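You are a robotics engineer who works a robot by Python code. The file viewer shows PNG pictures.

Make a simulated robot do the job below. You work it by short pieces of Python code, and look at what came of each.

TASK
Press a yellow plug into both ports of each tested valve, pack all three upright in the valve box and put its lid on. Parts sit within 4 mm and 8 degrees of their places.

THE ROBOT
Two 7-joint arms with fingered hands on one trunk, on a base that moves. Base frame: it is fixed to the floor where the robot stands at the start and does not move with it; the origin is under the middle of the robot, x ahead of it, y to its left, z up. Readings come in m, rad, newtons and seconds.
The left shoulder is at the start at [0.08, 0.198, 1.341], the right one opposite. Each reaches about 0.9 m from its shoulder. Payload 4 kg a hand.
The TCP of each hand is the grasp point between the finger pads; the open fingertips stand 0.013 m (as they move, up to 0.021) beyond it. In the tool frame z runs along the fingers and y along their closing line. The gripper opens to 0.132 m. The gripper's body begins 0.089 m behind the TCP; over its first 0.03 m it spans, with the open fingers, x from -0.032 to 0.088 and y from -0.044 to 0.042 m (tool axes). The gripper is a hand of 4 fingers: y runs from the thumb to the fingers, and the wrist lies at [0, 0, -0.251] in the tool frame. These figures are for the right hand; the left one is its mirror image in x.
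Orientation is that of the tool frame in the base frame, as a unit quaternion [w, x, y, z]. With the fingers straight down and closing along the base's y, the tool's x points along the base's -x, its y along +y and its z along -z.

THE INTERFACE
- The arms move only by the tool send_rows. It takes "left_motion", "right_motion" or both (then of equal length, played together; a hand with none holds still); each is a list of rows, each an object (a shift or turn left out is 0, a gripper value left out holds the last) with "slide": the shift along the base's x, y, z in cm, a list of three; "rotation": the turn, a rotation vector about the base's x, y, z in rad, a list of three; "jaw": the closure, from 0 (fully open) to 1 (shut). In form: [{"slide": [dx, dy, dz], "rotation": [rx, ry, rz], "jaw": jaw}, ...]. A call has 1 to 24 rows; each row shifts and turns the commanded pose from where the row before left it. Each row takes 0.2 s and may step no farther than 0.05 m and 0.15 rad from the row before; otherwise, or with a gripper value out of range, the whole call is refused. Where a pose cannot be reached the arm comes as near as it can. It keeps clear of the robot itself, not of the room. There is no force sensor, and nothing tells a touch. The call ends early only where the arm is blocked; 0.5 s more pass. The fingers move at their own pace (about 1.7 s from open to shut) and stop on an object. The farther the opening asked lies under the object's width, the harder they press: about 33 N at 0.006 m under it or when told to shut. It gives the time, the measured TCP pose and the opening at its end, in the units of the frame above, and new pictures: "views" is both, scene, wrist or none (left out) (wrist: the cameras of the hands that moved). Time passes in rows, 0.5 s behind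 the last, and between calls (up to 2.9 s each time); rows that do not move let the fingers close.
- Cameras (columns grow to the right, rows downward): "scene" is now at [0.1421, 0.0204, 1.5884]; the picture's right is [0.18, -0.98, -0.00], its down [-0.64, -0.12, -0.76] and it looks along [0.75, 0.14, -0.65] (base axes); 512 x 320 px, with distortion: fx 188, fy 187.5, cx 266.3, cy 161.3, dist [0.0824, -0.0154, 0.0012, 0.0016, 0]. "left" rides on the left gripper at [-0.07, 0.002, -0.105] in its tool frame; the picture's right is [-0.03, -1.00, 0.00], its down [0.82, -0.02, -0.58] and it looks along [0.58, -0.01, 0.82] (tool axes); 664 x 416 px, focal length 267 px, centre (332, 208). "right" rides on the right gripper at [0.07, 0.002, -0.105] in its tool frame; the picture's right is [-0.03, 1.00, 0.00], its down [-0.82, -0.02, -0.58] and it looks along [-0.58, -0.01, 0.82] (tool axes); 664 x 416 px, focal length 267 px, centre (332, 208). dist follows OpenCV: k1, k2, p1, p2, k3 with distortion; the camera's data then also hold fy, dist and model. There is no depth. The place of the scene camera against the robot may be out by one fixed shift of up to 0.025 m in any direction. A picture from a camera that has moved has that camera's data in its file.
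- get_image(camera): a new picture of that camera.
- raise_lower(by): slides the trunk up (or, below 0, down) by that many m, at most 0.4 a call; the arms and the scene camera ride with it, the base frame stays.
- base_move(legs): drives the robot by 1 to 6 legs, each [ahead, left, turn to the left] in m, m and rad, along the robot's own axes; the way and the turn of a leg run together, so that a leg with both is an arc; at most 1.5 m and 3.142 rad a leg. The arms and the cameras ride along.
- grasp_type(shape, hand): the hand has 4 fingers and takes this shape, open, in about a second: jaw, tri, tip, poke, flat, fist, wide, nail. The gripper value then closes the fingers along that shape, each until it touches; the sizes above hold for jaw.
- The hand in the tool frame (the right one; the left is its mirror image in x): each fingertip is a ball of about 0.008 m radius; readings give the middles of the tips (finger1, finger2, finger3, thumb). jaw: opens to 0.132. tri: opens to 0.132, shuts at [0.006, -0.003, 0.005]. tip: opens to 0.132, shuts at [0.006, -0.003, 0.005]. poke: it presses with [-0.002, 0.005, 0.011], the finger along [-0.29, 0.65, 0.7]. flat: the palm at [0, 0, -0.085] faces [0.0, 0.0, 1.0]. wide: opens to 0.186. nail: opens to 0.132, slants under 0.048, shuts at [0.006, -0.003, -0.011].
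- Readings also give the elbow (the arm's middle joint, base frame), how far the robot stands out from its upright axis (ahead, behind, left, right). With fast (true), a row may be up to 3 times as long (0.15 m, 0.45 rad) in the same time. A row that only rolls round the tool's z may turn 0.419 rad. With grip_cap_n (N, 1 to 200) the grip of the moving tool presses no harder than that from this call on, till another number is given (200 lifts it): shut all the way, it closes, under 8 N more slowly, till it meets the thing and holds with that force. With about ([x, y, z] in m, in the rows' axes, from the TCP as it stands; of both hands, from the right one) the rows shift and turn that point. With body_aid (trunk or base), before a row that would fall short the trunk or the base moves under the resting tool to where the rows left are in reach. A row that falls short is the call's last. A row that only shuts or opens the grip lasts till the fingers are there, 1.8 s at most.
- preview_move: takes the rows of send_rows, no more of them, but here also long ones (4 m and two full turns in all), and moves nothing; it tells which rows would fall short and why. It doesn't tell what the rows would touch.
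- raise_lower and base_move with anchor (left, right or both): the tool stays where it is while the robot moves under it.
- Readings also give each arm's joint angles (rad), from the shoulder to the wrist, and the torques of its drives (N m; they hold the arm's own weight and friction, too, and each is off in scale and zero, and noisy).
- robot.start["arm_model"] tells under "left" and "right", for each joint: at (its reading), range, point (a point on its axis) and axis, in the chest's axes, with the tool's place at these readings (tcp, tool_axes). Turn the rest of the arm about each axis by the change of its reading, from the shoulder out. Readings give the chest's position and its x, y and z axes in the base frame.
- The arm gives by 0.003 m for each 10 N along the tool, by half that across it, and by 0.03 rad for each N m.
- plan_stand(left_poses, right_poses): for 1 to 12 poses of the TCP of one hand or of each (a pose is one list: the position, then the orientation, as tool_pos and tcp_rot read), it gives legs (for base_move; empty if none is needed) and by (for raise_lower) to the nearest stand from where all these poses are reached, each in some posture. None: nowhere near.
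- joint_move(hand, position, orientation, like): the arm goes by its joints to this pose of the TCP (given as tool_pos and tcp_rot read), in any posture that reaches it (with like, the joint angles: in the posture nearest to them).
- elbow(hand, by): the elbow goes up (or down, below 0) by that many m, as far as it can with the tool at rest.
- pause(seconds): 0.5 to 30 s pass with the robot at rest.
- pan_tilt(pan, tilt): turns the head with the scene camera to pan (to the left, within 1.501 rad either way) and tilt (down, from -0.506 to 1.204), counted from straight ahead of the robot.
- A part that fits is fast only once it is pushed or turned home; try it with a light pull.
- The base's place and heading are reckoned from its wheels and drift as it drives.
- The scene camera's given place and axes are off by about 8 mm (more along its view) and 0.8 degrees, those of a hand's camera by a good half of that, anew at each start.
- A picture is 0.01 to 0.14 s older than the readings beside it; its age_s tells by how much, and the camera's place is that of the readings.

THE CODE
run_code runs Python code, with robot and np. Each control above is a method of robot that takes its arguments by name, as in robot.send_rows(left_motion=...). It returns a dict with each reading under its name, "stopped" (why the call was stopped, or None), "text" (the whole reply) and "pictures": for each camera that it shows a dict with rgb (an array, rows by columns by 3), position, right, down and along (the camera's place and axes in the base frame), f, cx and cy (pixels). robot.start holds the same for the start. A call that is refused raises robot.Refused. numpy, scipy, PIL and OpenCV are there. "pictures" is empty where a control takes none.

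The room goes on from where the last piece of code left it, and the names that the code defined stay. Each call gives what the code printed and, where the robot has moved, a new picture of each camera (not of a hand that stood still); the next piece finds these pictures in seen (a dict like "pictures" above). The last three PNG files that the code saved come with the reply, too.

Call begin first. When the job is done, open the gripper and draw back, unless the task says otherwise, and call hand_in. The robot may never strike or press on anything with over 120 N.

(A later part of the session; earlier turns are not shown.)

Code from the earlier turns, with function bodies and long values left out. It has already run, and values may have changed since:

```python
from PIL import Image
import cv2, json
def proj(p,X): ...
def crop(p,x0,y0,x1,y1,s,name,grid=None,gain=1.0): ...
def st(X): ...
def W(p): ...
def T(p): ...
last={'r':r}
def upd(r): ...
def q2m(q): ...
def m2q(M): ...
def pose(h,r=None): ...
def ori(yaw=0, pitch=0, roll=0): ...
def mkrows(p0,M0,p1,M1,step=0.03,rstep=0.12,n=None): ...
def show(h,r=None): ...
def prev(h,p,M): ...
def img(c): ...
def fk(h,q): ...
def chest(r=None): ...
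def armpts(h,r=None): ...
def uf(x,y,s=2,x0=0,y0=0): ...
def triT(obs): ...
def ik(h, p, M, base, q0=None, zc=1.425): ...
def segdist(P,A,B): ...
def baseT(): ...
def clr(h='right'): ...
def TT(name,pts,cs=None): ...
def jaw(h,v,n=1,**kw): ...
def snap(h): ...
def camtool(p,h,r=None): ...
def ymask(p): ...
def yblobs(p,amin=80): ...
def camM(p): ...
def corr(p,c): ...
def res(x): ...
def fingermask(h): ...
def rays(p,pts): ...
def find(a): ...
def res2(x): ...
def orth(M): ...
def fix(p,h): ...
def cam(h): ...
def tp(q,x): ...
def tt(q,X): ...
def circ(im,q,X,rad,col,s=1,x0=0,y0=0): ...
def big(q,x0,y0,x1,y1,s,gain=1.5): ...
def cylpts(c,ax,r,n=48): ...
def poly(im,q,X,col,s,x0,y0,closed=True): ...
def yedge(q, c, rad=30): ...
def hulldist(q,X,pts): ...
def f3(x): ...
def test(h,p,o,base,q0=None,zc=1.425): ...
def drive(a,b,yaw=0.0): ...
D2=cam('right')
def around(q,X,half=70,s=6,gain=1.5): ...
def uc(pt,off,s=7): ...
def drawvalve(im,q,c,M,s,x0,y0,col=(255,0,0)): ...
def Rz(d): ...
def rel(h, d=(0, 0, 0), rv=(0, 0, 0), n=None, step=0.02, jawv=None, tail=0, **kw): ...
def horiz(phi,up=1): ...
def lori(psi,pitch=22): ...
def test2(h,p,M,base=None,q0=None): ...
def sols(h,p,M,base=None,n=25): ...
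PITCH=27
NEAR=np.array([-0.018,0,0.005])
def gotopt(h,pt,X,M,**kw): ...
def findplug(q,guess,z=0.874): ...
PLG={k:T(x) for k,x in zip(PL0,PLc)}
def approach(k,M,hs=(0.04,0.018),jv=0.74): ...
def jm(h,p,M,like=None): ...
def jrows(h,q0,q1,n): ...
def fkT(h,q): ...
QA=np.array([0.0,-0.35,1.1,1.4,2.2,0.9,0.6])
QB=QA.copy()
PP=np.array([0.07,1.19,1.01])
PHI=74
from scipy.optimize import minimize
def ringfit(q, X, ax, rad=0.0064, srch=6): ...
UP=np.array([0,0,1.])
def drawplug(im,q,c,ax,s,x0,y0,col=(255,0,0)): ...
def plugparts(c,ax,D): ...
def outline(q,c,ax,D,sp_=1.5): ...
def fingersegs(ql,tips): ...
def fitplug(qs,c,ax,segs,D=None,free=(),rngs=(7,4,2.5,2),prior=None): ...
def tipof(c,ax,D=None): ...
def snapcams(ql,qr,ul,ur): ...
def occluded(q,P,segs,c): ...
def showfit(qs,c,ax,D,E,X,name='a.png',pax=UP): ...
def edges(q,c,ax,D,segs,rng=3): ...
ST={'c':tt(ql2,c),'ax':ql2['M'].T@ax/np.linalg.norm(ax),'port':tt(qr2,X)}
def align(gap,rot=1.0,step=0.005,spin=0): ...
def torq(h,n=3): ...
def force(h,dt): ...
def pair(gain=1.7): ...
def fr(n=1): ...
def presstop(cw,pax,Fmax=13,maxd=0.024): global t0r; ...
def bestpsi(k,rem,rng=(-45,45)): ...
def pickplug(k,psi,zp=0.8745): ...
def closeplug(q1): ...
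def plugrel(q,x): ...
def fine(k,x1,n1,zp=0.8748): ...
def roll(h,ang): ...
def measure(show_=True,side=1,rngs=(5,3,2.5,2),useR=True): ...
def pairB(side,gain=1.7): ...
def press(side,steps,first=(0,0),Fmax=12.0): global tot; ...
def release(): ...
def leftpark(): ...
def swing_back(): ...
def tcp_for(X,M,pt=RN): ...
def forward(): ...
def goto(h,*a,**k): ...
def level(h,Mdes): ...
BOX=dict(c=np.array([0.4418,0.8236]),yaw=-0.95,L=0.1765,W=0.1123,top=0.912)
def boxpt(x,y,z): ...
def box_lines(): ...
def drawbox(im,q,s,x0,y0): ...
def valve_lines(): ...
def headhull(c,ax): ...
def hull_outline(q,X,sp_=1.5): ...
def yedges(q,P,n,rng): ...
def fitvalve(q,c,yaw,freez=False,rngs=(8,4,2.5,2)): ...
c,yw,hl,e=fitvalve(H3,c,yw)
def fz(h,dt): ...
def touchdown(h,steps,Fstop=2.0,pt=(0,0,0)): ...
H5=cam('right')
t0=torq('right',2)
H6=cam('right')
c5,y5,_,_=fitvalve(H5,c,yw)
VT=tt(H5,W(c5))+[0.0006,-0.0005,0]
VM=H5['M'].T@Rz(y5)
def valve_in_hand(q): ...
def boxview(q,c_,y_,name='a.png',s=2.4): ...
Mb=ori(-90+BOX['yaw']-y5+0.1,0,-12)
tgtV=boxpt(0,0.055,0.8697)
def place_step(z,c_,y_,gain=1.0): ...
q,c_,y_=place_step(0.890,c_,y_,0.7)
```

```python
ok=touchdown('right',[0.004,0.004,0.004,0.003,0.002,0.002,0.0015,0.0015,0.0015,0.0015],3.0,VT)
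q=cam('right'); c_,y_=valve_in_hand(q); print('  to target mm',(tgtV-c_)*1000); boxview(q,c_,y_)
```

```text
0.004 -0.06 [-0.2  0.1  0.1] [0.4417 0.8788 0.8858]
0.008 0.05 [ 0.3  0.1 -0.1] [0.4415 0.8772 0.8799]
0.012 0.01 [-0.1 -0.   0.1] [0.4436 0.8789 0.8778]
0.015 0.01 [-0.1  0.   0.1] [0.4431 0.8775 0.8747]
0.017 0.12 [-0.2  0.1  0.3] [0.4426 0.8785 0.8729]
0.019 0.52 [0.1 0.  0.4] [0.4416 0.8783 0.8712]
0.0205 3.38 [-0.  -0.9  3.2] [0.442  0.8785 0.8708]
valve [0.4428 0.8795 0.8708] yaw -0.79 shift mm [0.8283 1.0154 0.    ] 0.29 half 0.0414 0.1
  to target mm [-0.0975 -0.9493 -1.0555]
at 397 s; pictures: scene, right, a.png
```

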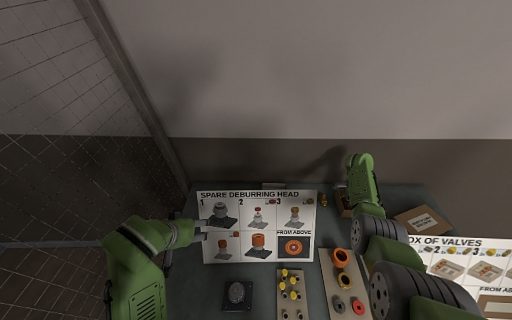

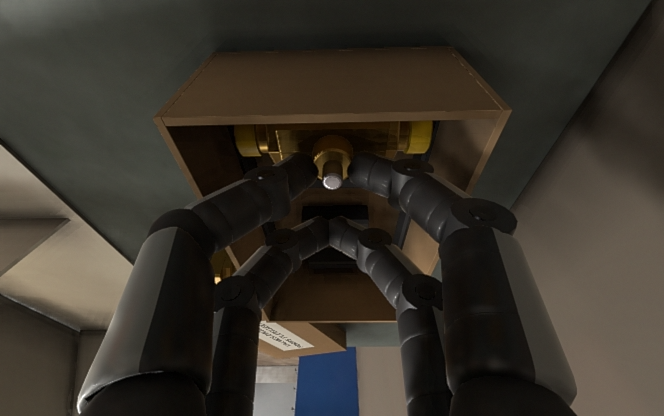

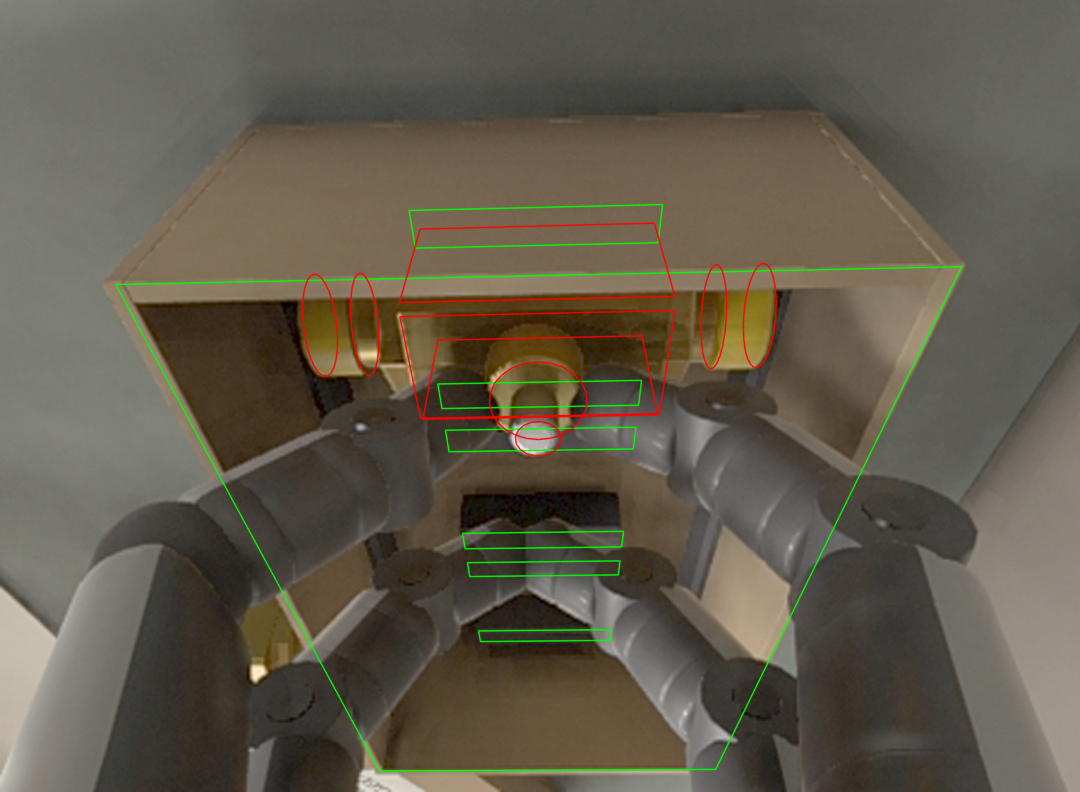

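```python
touchdown('right',[0.0015],9,VT)
rel('right',[0,0,0.0015],tail=1)
jaw('right',0.82,4); print(last['r']['right_fingertips'])
rel('right',[0,0,0.05],step=0.008,tail=1)
goto('right',[0.44,0.875,0.99],ori(-45,0,-6),jaw=0.3); J1=cam('right')
goto('right',[0.455,0.885,0.985],ori(0,-5)); J2=cam('right'); print(clr())
o=[]
for q in (J1,J2):
    c_,y_,hl,e=fitvalve(q,tgtV+[0,0,0.001],BOX['yaw'],rngs=(4,2.5,2)); print(c_,y_,hl,e,(c_-tgtV)*1000)
    im,x0,y0=around(q,W(tgtV+[0,-0.01,0.02]),115,3,1.9); drawbox(im,q,3,x0,y0); drawvalve(im,q,W(c_),Rz(y_),3,x0,y0); o.append(im)
Image.fromarray(np.hstack(o)).save('a.png')
```

```text
0.0015 3.55 [0.8 0.9 3.1] [0.442  0.878  0.8698]
[[0.0184, 0.0194, 0.0046], [-0.0181, 0.0192, 0.0045], [-0.0186, -0.0203, 0.0053], [0.018, -0.0195, 0.0054]]
right T [0.4402 0.8757 0.9902] z-axis [ 0.0045 -0.1044 -0.9945] y-axis [ 0.704   0.7066 -0.071 ] open 0.0878 q [0.288, 0.572, 0.387, 0.806, 2.299, 2.143, 1.299] stopped None
right T [0.4562 0.8849 0.987 ] z-axis [-0.0905 -0.0014 -0.9959] y-axis [ 0.0006  1.     -0.0014] open 0.0878 q [0.298, 0.853, 0.246, 0.48, 2.426, 2.047, 0.581] stopped None
c1 0.146 c2 0.187
[0.4421 0.8786 0.8707] -1.2072662456273024 0.0418685206360026 0.09378396155962321 [-0.567  -0.0278  1.    ]
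[0.4422 0.8784 0.8707] -1.3163084113164283 0.041961623690861365 0.1161997821951104 [-0.5475 -0.167   1.    ]
at 408 s; pictures: scene, right, a.png
```

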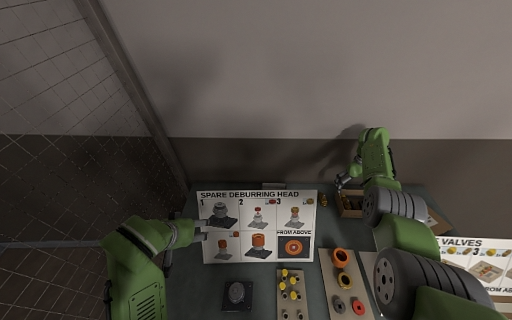

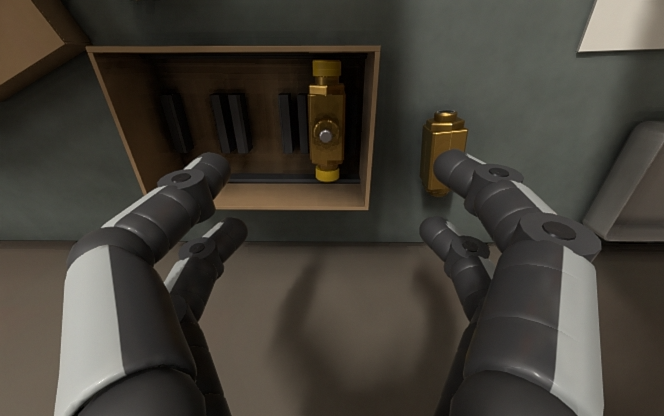

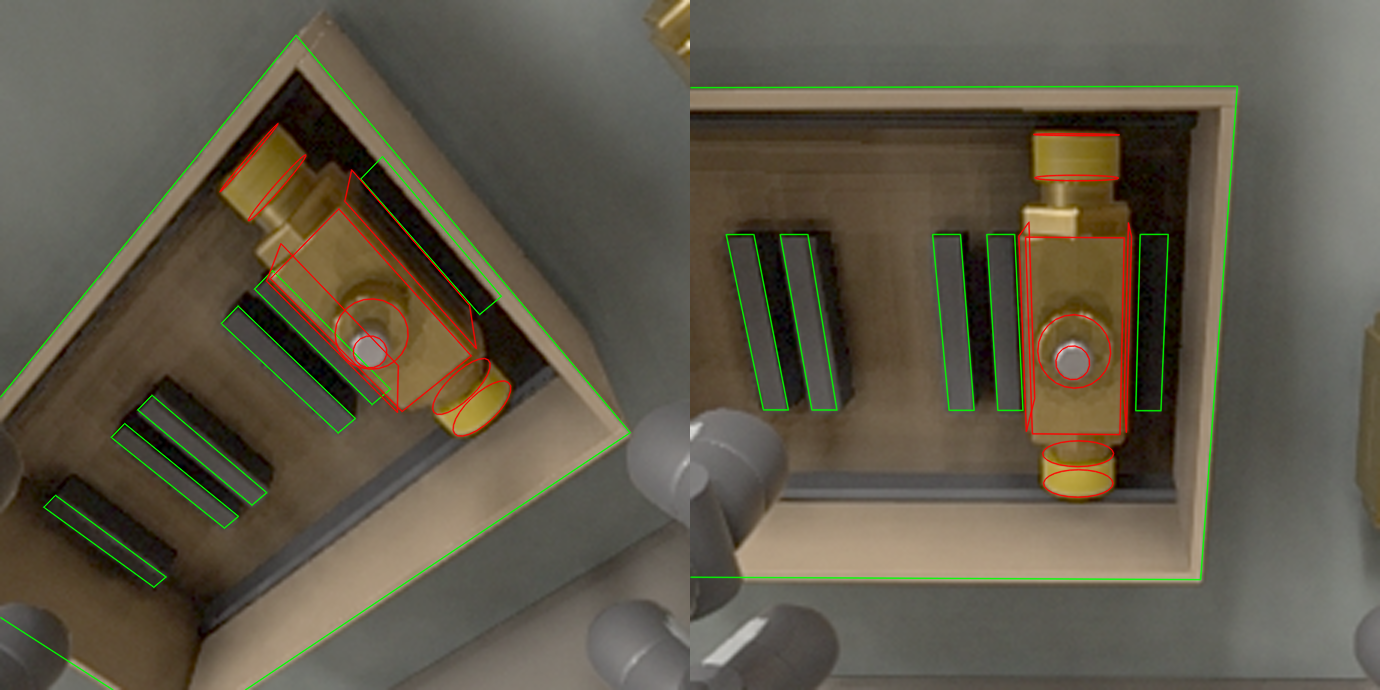

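```python
def vparts():
    body=np.array([[x,y,z] for x in (-.025,.025) for y,z in [(-.012,.0168),(-.0138,.015),(-.0138,-.015),(-.012,-.0165),(.012,-.0165),(.0138,-.015),(.0138,.015),(.012,.0168)]])
    hx=np.array([[x,0.0148*np.sin(t),0.0148*np.cos(t)] for x in (-.0305,.0305) for t in np.arange(6)*np.pi/3])
    boss=np.vstack([cylpts([x,0,0],[1,0,0],0.0085,20) for x in (-.0368,.0368)])
    bon=np.vstack([cylpts([0,0,z],[0,0,1],0.009,20) for z in (.016,.0275)])
    return [body,hx,boss,bon]
VP=vparts()
def fitbrass(q,c,yaw):
    u=proj(q,W(c)); x0=int(max(u[0]-110,0)); y0=int(max(u[1]-110,0)); rgb=q['rgb'][y0:y0+220,x0:x0+220].astype(np.float32)
    g=(rgb[...,0]-rgb[...,2])/(rgb[...,0]+15); S=3; g=np.clip((cv2.resize(g,None,fx=S,fy=S,interpolation=cv2.INTER_LINEAR)-0.32)*6,-1,1)
    def sc(x):
        m=np.zeros(g.shape,np.uint8); M=Rz(x[2]); cw=W([x[0]/1000,x[1]/1000,c[2]])
        for X in VP:
            p=((proj(q,X@M.T+cw)-[x0,y0]+0.5)*S-0.5); cv2.fillConvexPoly(m,cv2.convexHull((p*16).astype(np.int32)),255,cv2.LINE_AA,4)
        return -float((m*g).sum())/255
    x=np.array([c[0]*1000,c[1]*1000,yaw])
    for st_ in (4,1): x=minimize(sc,x,method='Nelder-Mead',options=dict(initial_simplex=x+np.vstack([np.zeros(3),np.eye(3)*st_]),xatol=0.03,fatol=1)).x
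    return np.array([x[0]/1000,x[1]/1000,c[2]]),x[2]
print('check on first valve',fitbrass(D2,np.array([0.322,0.973,0.8667]),50))
V3=np.array([0.470,0.979,0.8667])
goto('right',[0.465,0.975,0.96],ori(0,0),jaw=0.62); print(clr())
K1=cam('right'); V3,y3=fitbrass(K1,V3,0); print(V3,y3)
goto('right',[V3[0],V3[1],0.918],ori(y3,0)); print(clr())
K2=cam('right'); V3,y3=fitbrass(K2,V3,y3); print(V3,y3,T(K2['tcp']))
im,x0,y0=around(K2,W(V3),80,5); drawvalve(im,K2,W(V3),Rz(y3),5,x0,y0); Image.fromarray(im).save('a.png')
```

```text
check on first valve (array([0.3233, 0.9749, 0.8667]), np.float64(52.38568910886281))
right T [0.4634 0.9756 0.9574] z-axis [ 0.0034  0.0021 -1.    ] y-axis [0.0013 1.     0.0021] open 0.049 q [0.152, 0.627, 0.328, 0.693, 2.475, 2.016, 0.747] stopped None
c1 0.147 c2 0.115
[0.4719 0.9798 0.8667] 5.180891968582827
right T [0.4717 0.9804 0.9169] z-axis [-0.005   0.0039 -1.    ] y-axis [-0.0891  0.996   0.0043] open 0.0497 q [0.143, 0.759, 0.157, 0.574, 2.58, 1.803, 0.771] stopped None
c1 0.148 c2 0.098
[0.4718 0.98   0.8667] 5.1736858845847165 [0.4721 0.98   0.9177]
at 411 s; pictures: scene, right, a.png
```

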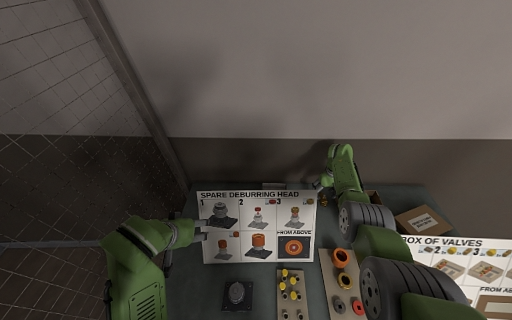

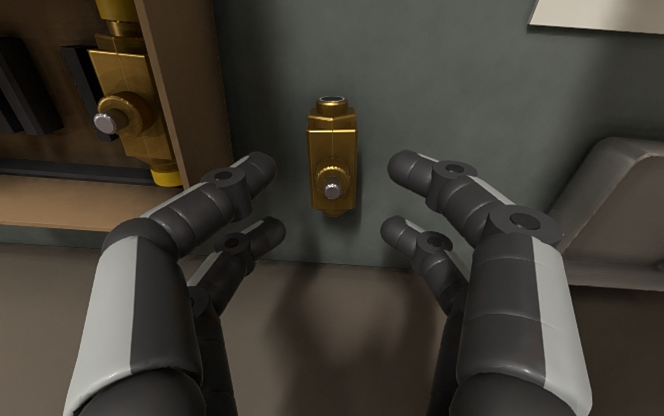

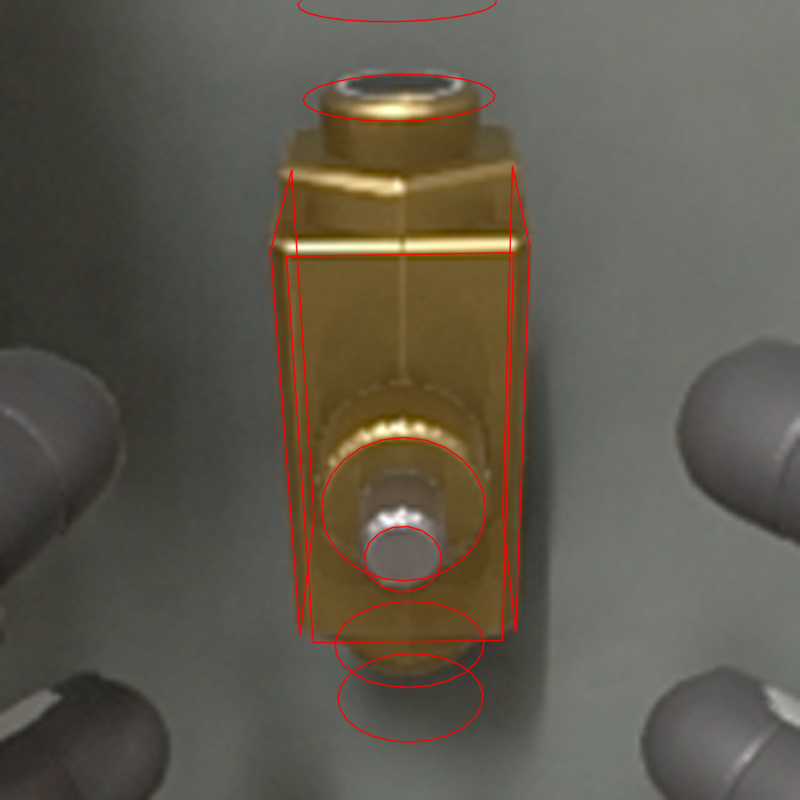

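```python
def grabvalve(V,yv,q):
    u=np.array([np.cos(np.radians(yv)),np.sin(np.radians(yv)),0])
    rv,_=level('right',ori(yv,0)); rel('right',np.r_[(V-0.0008*u)[:2],0.893]-T(q['tcp']),rv,step=0.006,tail=1)
    q=cam('right'); V,yv=fitbrass(q,V,yv); print(V,yv,T(q['tcp']),clr())
    rel('right',np.r_[(V-0.0008*u)[:2],0.8735]-T(q['tcp']),step=0.005,tail=1); print(T(cam('right')['tcp']),clr())
    jaw('right',1.0,5,grip_cap_n=200); print(last['r']['right_opening'],last['r']['right_fingertips'])
    rel('right',[0,0,0.03],step=0.006,tail=1)
    q=cam('right'); im=big(q,240,90,420,290,4); drawvalve(im,q,tp(q,[0.0001,0,0.0068]),q['M']@np.diag([1,-1,-1]),4,240,90); Image.fromarray(im).save('a.png')
grabvalve(V3,y3,K2)
```

```text
[0.4717 0.9791 0.8667] 4.966227517948795 [0.4713 0.9787 0.8955] c1 0.147 c2 0.091
[0.4701 0.9799 0.8708] c1 0.149 c2 0.086
0.0235 [[0.0176, 0.0174, 0.0043], [-0.0178, 0.0186, 0.005], [-0.0184, -0.0181, 0.0052], [0.0179, -0.0179, 0.0044]]
at 419 s; pictures: scene, right, a.png
```

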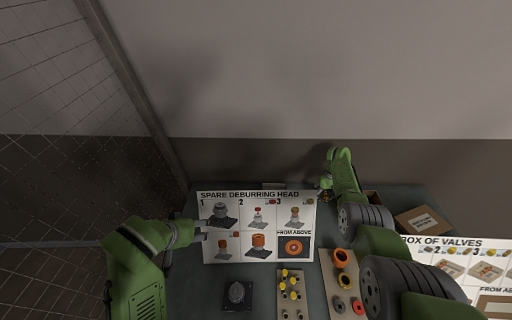

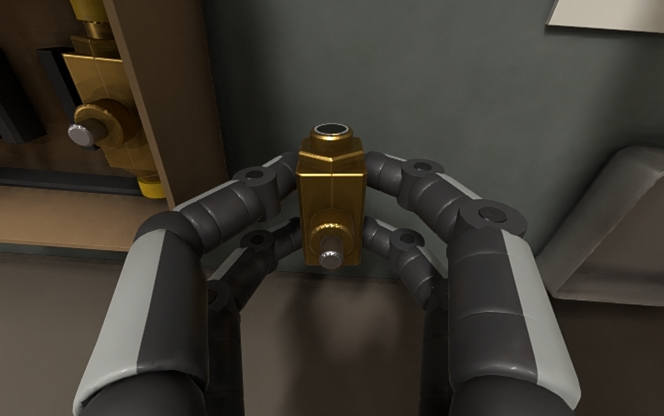

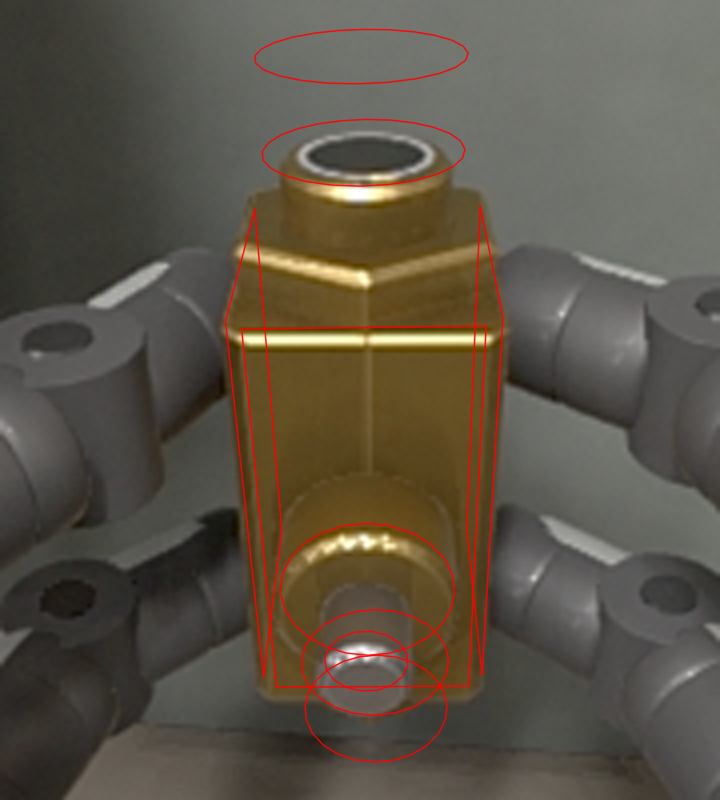

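```python
def back_to_plug():
    goto('right',[0.33,0.98,1.04],ori(5,5),step=0.025); print(clr())
    goto('right',[0.28,1.0,1.08],ori(5,20),step=0.025); print(clr())
    drive(-0.415,1.26); drive(-0.415,1.213)
def swing_up():
    b=baseT(); o=np.array([b[0]+0.4156,b[1]-1.2134,0])
    goto('right',o+[0.04,0.96,1.19],ori(10,40),step=0.025)
    q0=np.array(last['r']['right_joint angles'])
    print([fkT('right',q0*(1-t)+QA*t)[0] for t in (0.25,0.5,0.75,1)])
    rows=jrows('right',q0,QA,10)+jrows('right',QA,QB,14)
    t=robot.preview_move(right_motion=rows)['text']; assert t.startswith('every'),t
    r=upd(robot.send_rows(right_motion=rows)); show('right'); assert r['right_joint angles'][5]<-0.3 and not r['stopped']
    goto('right',o+[0.07,1.12,1.25],horiz(PHI,1),quiet=True)
    goto('right',o+[0.03,1.01,1.10],horiz(PHI,1))
goto('right',[0.46,0.975,0.98],ori(5,0),step=0.02); print(clr())
back_to_plug(); swing_up()
```

```text
right T [0.4587 0.9746 0.9816] z-axis [ 0.0061 -0.0055 -1.    ] y-axis [-0.0891  0.996  -0.006 ] open 0.0235 q [0.154, 0.564, 0.424, 0.74, 2.402, 2.133, 0.588] stopped None
c1 0.149 c2 0.128
right T [0.3294 0.9776 1.037 ] z-axis [ 0.0848  0.0066 -0.9964] y-axis [-0.0898  0.996  -0.0011] open 0.0235 q [0.209, -0.155, 1.009, 1.192, 2.126, 2.571, 0.237] stopped None
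c1 0.141 c2 0.103
right T [0.2812 1.0012 1.0791] z-axis [ 0.341   0.0015 -0.9401] y-axis [-0.0828  0.9962 -0.0284] open 0.0233 q [0.208, -0.487, 0.998, 1.737, 2.271, 2.449, 0.365] stopped None
c1 0.122 c2 0.112
base None [-0.4211  1.2569 -0.1719]
base None [-0.4159  1.2118 -0.1719]
right T [0.0387 0.9616 1.1928] z-axis [ 0.6445 -0.0016 -0.7646] y-axis [-0.1357  0.9839 -0.1165] open 0.0233 q [0.248, -0.55, 1.007, 2.089, 2.423, 2.363, 0.36] stopped None
[array([0.0894, 0.9062, 1.1977]), array([0.1418, 0.8726, 1.2216]), array([0.1943, 0.8694, 1.2586]), array([0.244 , 0.9015, 1.299 ])]
right T [0.1373 1.1762 1.462 ] z-axis [0.4546 0.6454 0.6139] y-axis [ 0.8658 -0.482  -0.1343] open 0.0233 q [0.005, -0.501, 1.354, 1.19, 2.313, -0.962, 0.489] stopped None
right T [0.0294 1.0101 1.0992] z-axis [ 0.2802  0.9599 -0.0008] y-axis [ 0.9599 -0.2802  0.0084] open 0.0232 q [0.695, -0.307, 1.007, 0.778, 2.616, -2.627, 0.977] stopped None
at 440 s; pictures: scene, right, left
```

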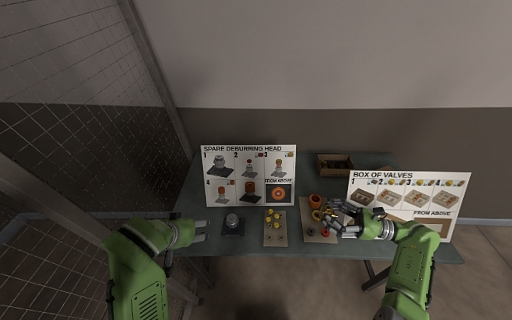

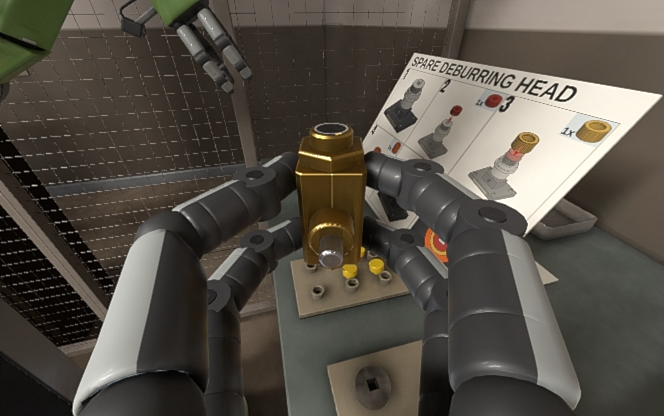

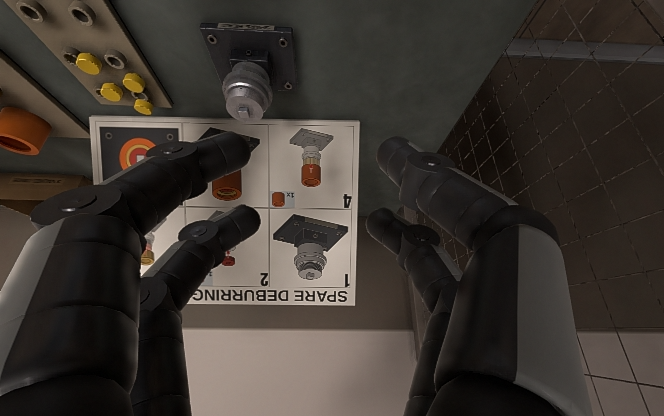

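```python
def rightaside():
    t=prev('right',[0.07,1.0,1.24],horiz(60,1)); assert t.startswith('every'),t
    goto('right',[0.07,1.0,1.24],horiz(60,1))
rightaside()
def closeplug(q1):
    r=jaw('left',1.0,9,grip_cap_n=7); print(r['left_fingertips'])
    jaw('left',1.0,2,grip_cap_n=20); q2=cam('left')
    rel('left',[0,0,0.024],step=0.006); q3=cam('left'); print(last['r']['left_fingertips'])
    Image.fromarray(np.hstack([big(q_,240,90,390,240,3,1.8) for q_ in (q1,q2,q3)])).save('a.png')
def getplug(k,psi):
    M=lori(psi,PITCH)
    t=prev('left',PLG[k]+[0,0,0.085]-T(M@NEAR),M); assert t.startswith('every'),t
    gotopt('left',NEAR,PLG[k]+[0,0,0.085],M,jaw=0.74,step=0.03,quiet=True)
    q=cam('left'); x,rad,e=findplug(q,PLG[k]); print('far',x,PLG[k],round(rad,4),round(e,2)); PLG[k]=x
    for hgt in (0.04,0.018,0.008):
        n=T(tp(q,NEAR)); rel('left',x+[0,0,hgt]-n,step=0.012 if hgt>0.02 else 0.006,tail=1)
        q=cam('left'); x,ax,err=plugrel(q,x); print(hgt,x,T(tp(q,NEAR))-x,ax,round(err,2))
    n=T(tp(q,NEAR)); rel('left',np.r_[x[:2],0.8748]-n,step=0.004,tail=1)
    return fine(k,x,n)
goto('left',[0.03,1.28,1.06],lori(10,27),jaw=0.74)
q1=getplug('m_r',35); show('left')
Image.fromarray(big(q1,200,60,440,260,3,1.8)).save('a.png')
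```

```text
right T [0.0679 1.0003 1.2397] z-axis [ 0.4948  0.869  -0.0056] y-axis [ 0.869  -0.4948  0.0015] open 0.0232 q [0.695, -0.494, 1.258, 1.11, 2.377, -2.166, 1.059] stopped None
left T [0.034  1.2767 1.0607] z-axis [ 0.449   0.0785 -0.8901] y-axis [ 0.1684 -0.9857 -0.0019] open 0.0336 q [-0.541, -0.244, 0.525, 1.99, 1.899, 2.414, 1.206] stopped None
far [0.0954 1.1623 0.874 ] [0.0942 1.1626 0.8739] 0.0109 0.19
0.04 [0.0964 1.1627 0.8738] [-0.001  -0.0002  0.0388] [-0.0289  0.0926  0.9953] 0.07
0.018 [0.0967 1.1626 0.8738] [0.0001 0.0013 0.0168] [0.0046 0.1098 0.9939] 0.13
0.008 [0.0952 1.1622 0.8738] [-0.0002  0.0018  0.0076] [-0.0027  0.1145  0.9934] 0.16
d [-0.0008  0.0012 -0.0001] ax [0.0012 0.1197 0.9928] 0.14
d [ 0.0016  0.0011 -0.0026] ax [0.002  0.1181 0.993 ] 0.2
d [-0.0006 -0.0013 -0.0002] ax [-0.0031  0.1207  0.9927] 0.13
left T [0.1077 1.17   0.8876] z-axis [ 0.3656  0.2631 -0.8928] y-axis [ 0.5825 -0.8129 -0.001 ] open 0.035 q [-0.717, 0.367, 0.026, 1.236, 2.105, 1.838, 2.328] stopped None
at 452 s; pictures: scene, right, left, a.png
```

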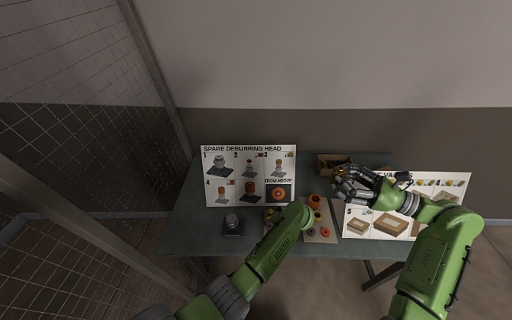

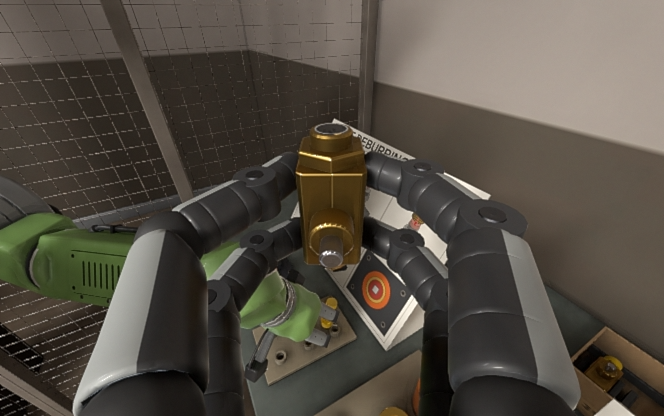

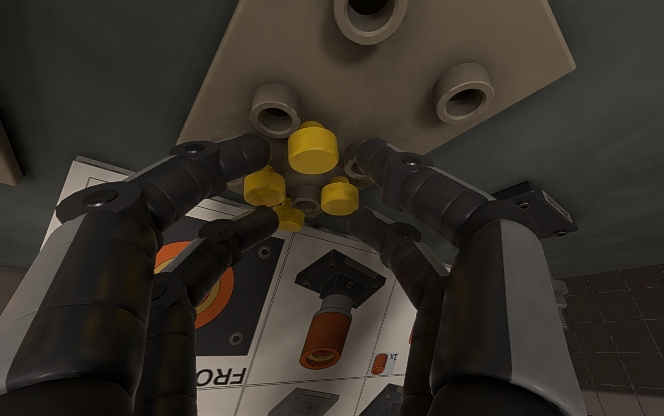

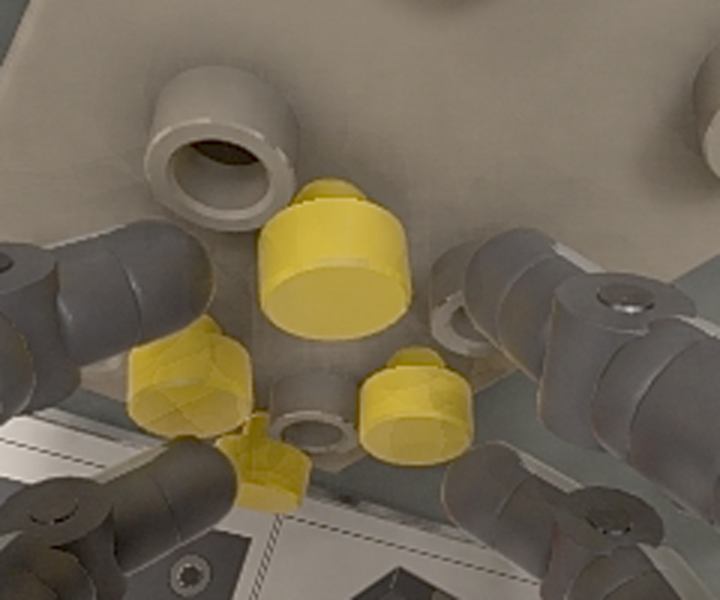

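```python
closeplug(q1); Image.open('a.png').save('b.png')
def leftaside():
    rel('left',[0,0.0,0.04],step=0.02)
    goto('left',[0.06,1.27,1.05],lori(0,PITCH),step=0.025,quiet=True)
    goto('left',[0.06,1.34,1.12],lori(-35,PITCH),step=0.025,quiet=True)
def present(side):
    goto('right',[0.07,1.12,1.10],horiz(PHI,1),quiet=True)
    goto('right',PP+[0,0,0.02 if side<0 else 0],horiz(PHI,1),quiet=True)
    if side<0: upd(robot.send_rows(right_motion=roll('right',-np.pi)))
    show('right')
    qr=cam('right'); X=tp(qr,ST['port'] if side==1 else ST['portB'])
    gotopt('left',NEAR,T(X)+[0,0,0.055],lori(-42,PITCH),step=0.025,quiet=True)
    ql=cam('left'); rel('left',T(X+UP*(0.0135+0.013)-tp(ql,NEAR)),step=0.008,tail=1)
    ST['c']=np.array([-0.018,0.0005,0.0055]); ST['ax']=np.array([np.sin(np.radians(32)),0.03,-np.cos(np.radians(32))])
    measure(True,side,rngs=(7,5,3,2.5,2))
ST['port']=np.array([0.0372,0,0.0045])
leftaside(); present(1)
```

```text
[[-0.018, 0.0172, 0.0061], [0.0179, 0.0071, 0.0041], [0.0177, -0.0054, 0.0048], [-0.0188, -0.0161, 0.0054]]
[[-0.018, 0.016, 0.0043], [0.0179, 0.0065, 0.0039], [0.0182, -0.0055, 0.0037], [-0.0177, -0.0149, 0.0056]]
right T [0.0719 1.19   1.0111] z-axis [ 0.276   0.9611 -0.0013] y-axis [ 0.9611 -0.276  -0.0015] open 0.0232 q [0.197, -0.274, 0.745, 0.806, 2.159, -1.808, 0.272] stopped None
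ring 0.99 31 1.03 24 gap 0.7 port in R [0.0373 0.0003 0.005 ] | fit 0.3 c in L [-0.0167  0.0003  0.006 ] ax in L [ 0.7062  0.0575 -0.7057]
tip-port mm [ 2.2364  1.1712 13.1822] ax-pax deg [ 10.7076 -14.9344  -2.9515]
at 469 s; pictures: scene, right, left, b.png, a.png
```

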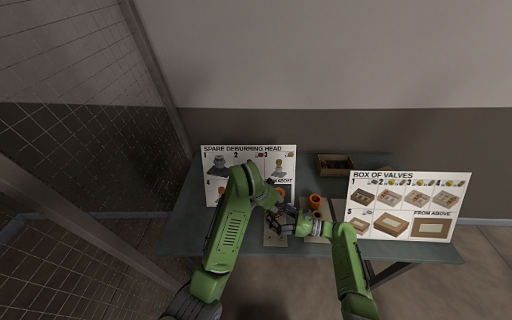

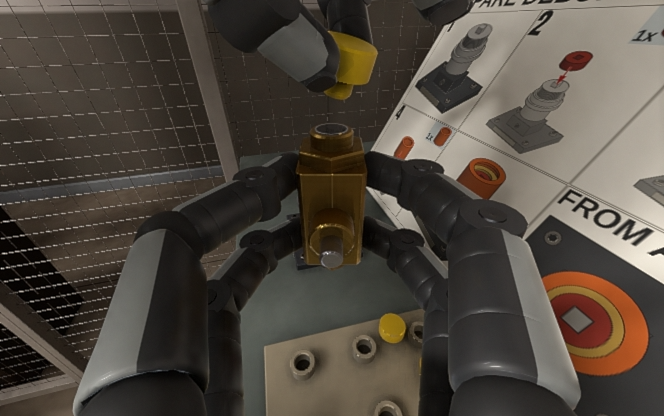

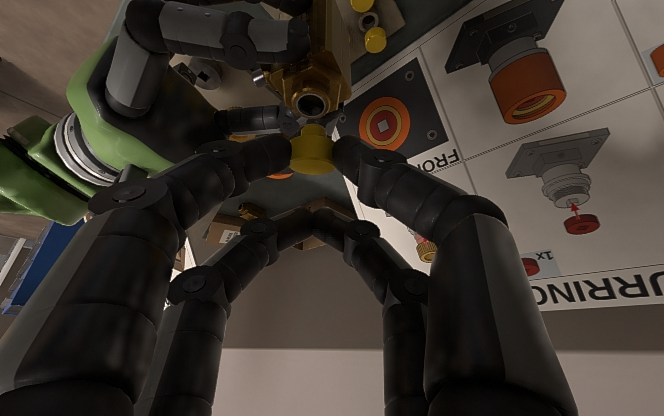

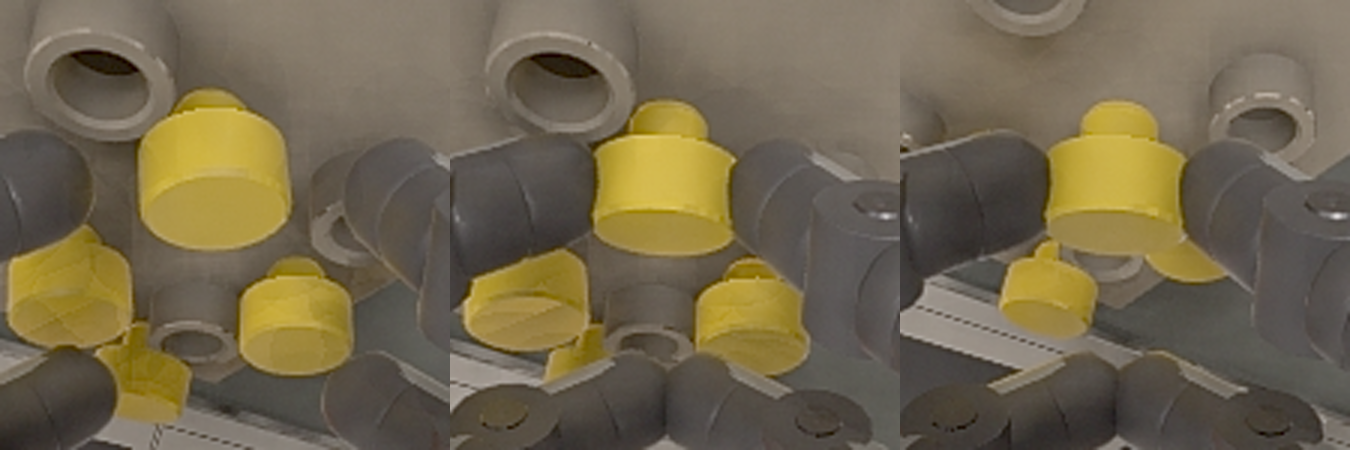

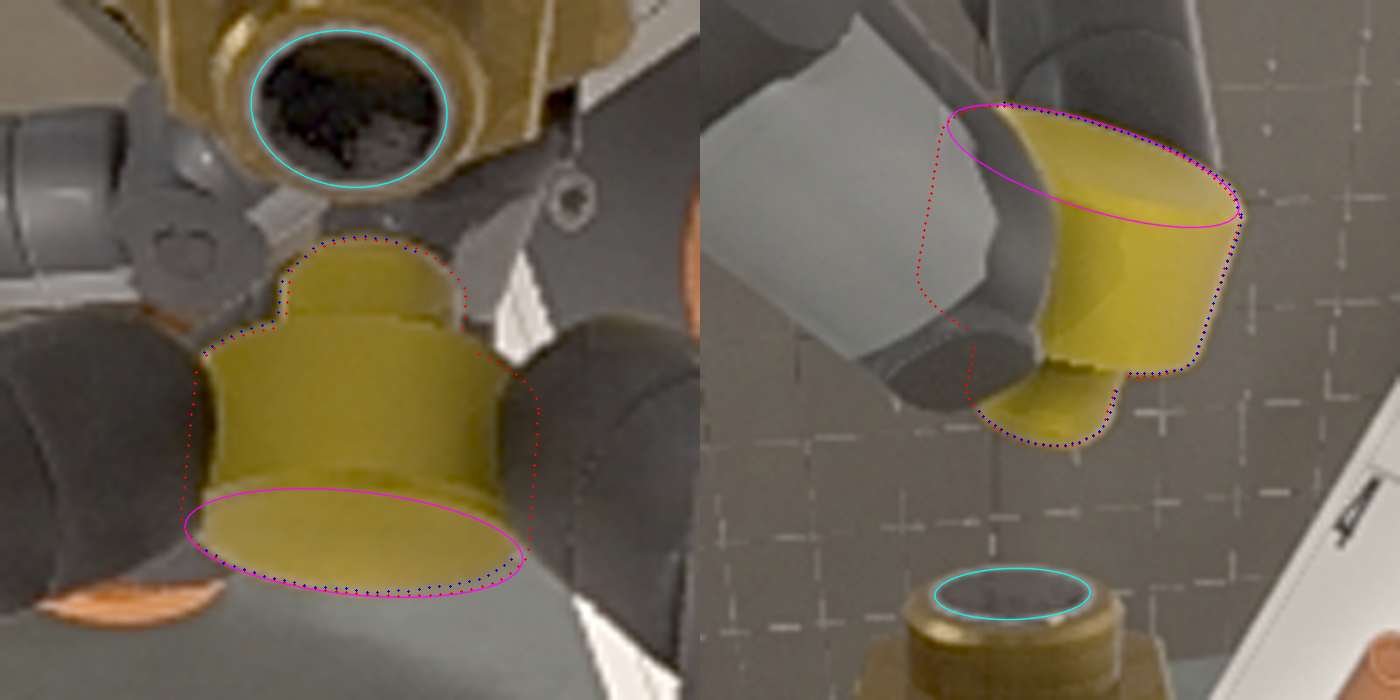

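```python
for psi in (-42,-30,-20,-10): test2('left',(0.08,1.19,1.085),lori(psi,45))
```

```text
left (0.08, 1.19, 1.085) [-0.34 -0.12  0.27  2.1   2.84  1.83  0.69] 0.0 0.0 elbow [-0.3  1.4  1.1] wrist [-0.05  1.31  1.26] c1 0.329 c2 0.279
left (0.08, 1.19, 1.085) [-0.46 -0.21  0.4   2.05  2.65  1.75  0.98] 0.0 0.0 elbow [-0.31  1.4   1.1 ] wrist [-0.07  1.28  1.26] c1 0.329 c2 0.279
left (0.08, 1.19, 1.085) [-0.56 -0.2   0.39  2.04  2.44  1.76  1.2 ] 0.0 0.0 elbow [-0.31  1.39  1.1 ] wrist [-0.09  1.25  1.26] c1 0.329 c2 0.279
left (0.08, 1.19, 1.085) [-0.66 -0.17  0.39  2.01  2.23  1.83  1.37] 0.0 0.0 elbow [-0.3   1.38  1.1 ] wrist [-0.1   1.22  1.26] c1 0.329 c2 0.279
at 469 s; pictures: none, as the robot has not moved
```

```python
align(0.012,spin=10); show('left'); measure(False,1)
align(0.007,rot=0.8); measure(False,1)
align(0.004,rot=0); measure(True,1)
```

```text
left T [0.0792 1.193  1.0907] z-axis [ 0.5746 -0.4189 -0.7031] y-axis [-0.5355 -0.8421  0.0641] open 0.0088 q [-0.398, -0.201, 0.368, 2.079, 2.754, 1.772, 0.934] stopped None
ring 1.01 15 1.03 22 gap 0.4 port in R [0.0372 0.0003 0.0052] | fit 0.17 c in L [-0.0163  0.0006  0.0069] ax in L [ 0.6987  0.0678 -0.7122]
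tip-port mm [ 0.5637  0.8276 13.3618] ax-pax deg [-0.7929 -0.1731 -0.0041]
ring 1.0 15 1.04 19 gap 0.2 port in R [0.0375 0.0003 0.0043] | fit 0.36 c in L [-0.0169 -0.0003  0.0067] ax in L [ 0.6995 -0.0201 -0.7144]
tip-port mm [0.613  0.0651 6.02  ] ax-pax deg [ 2.3881  4.0297 -0.2144]
ring 0.99 13 1.03 18 gap 0.4 port in R [0.0375 0.0003 0.0043] | fit 0.26 c in L [-0.0163 -0.0002  0.0068] ax in L [ 0.6933  0.0259 -0.7201]
tip-port mm [0.8255 1.108  5.3663] ax-pax deg [ 0.565   2.0475 -0.0505]
at 472 s; pictures: scene, left, a.png
```

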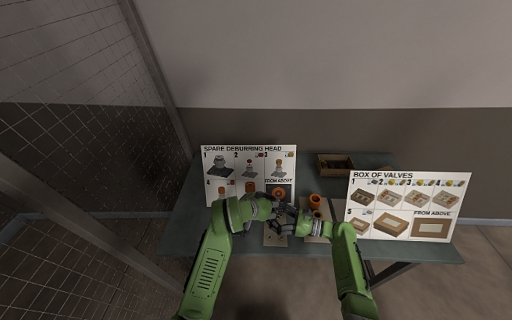

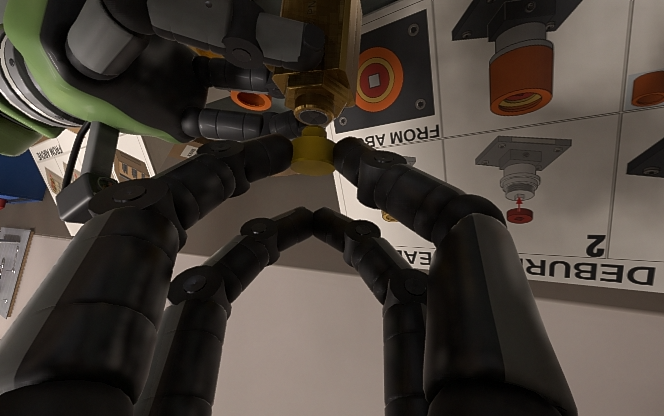

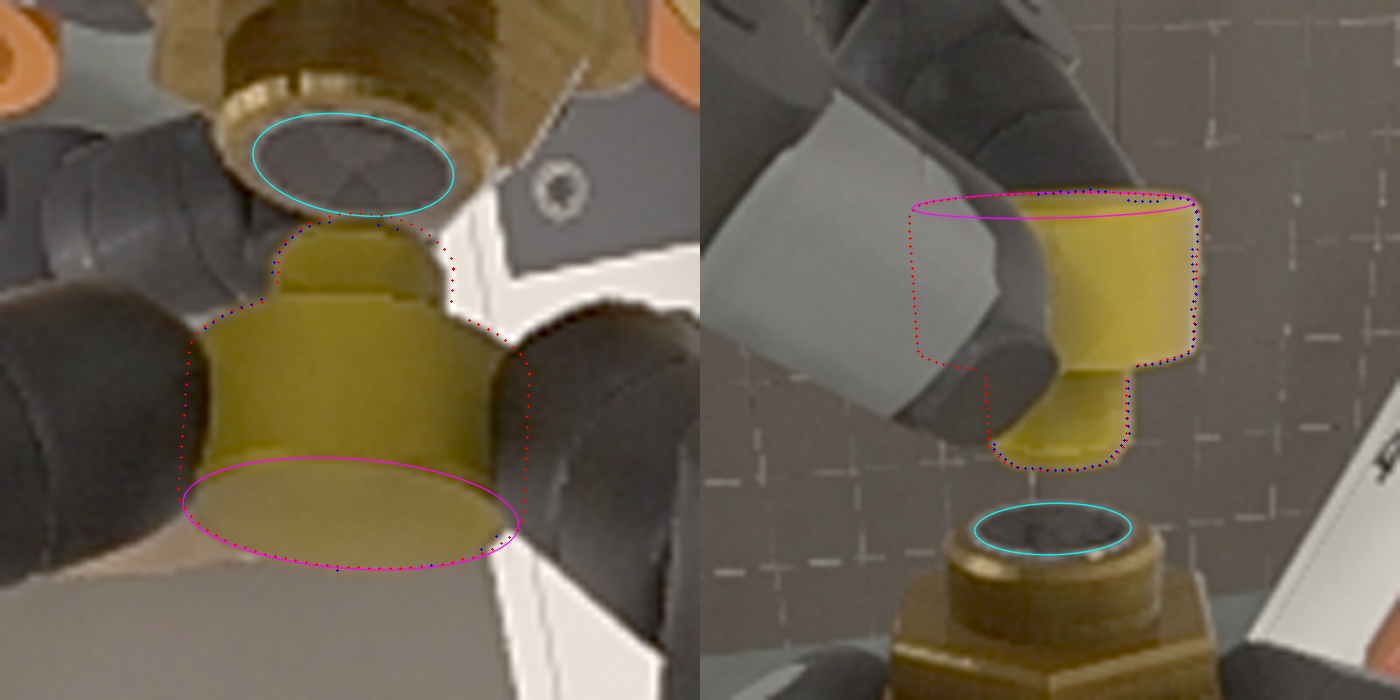

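```python
def center(side,gap=0.0035,tol=0.6,useR=True):
    for it in range(4):
        d=T(tipof(ST['cw'],ST['axw'])-ST['X'])
        if np.linalg.norm(d[:2])<tol/1000 and d[2]<gap+0.002: break
        rel('left',[-0.75*d[0],-0.75*d[1],gap-d[2]],tail=1); measure(False,side,useR=useR)
    return T(tipof(ST['cw'],ST['axw'])-ST['X'])
d=center(1)
t0r=torq('right'); tot=0
if np.linalg.norm(d[:2])<0.001: press(1,[d[2]+0.001,0.003,0.003,0.003],first=-0.5*d[:2])
```

```text
ring 1.02 12 1.03 17 gap 1.5 port in R [0.0372 0.0003 0.0049] | fit 0.25 c in L [-0.0162  0.0003  0.0068] ax in L [ 0.6903  0.0395 -0.7225]
tip-port mm [0.5475 0.0036 3.8974] ax-pax deg [ 0.032   1.6412 -0.0321]
0.0049 F [-0.4 -1.  -0.9] plug centre over port mm 11.9
0.0079 F [-0.3 -1.7 -3.2] plug centre over port mm 10.0
0.0109 F [-0.4 -1.7 -4.8] plug centre over port mm 9.8
0.0139 F [ 1.  -1.7 -6.8] plug centre over port mm 7.4
at 484 s; pictures: scene, right, left, a.png
```

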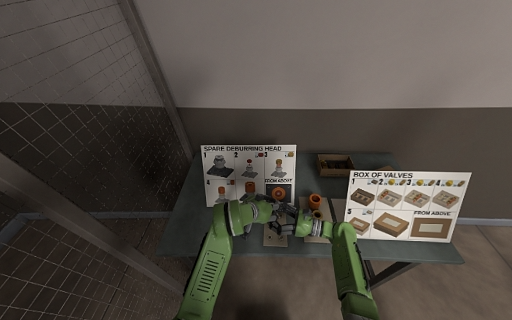

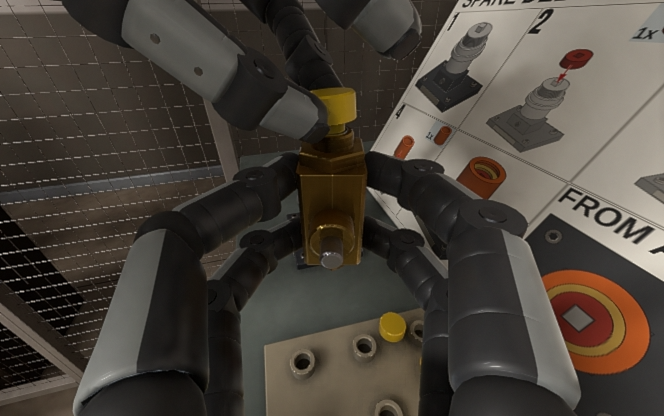

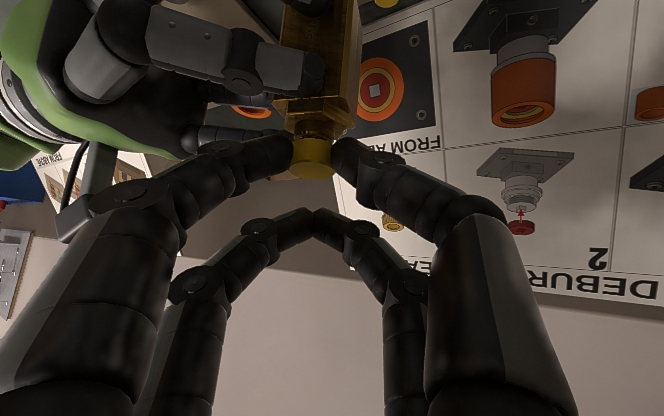

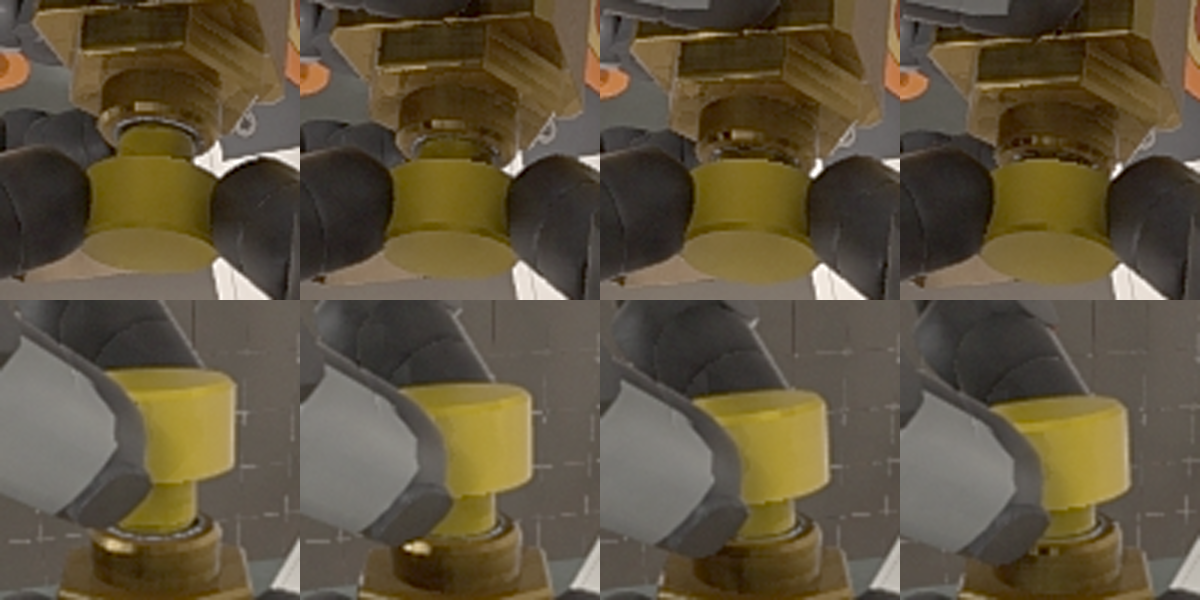

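```python
press(1,[0.002,0.003,0.003,0.002,0.002],first=(0.001,0.0))
```

```text
0.0159 F [ 0.9 -1.5 -5.7] plug centre over port mm 5.3
0.0189 F [  1.6   0.4 -10.9] plug centre over port mm 3.6
0.0219 F [ -0.   -1.  -13.1] plug centre over port mm 3.5
at 490 s; pictures: scene, right, left, a.png
```

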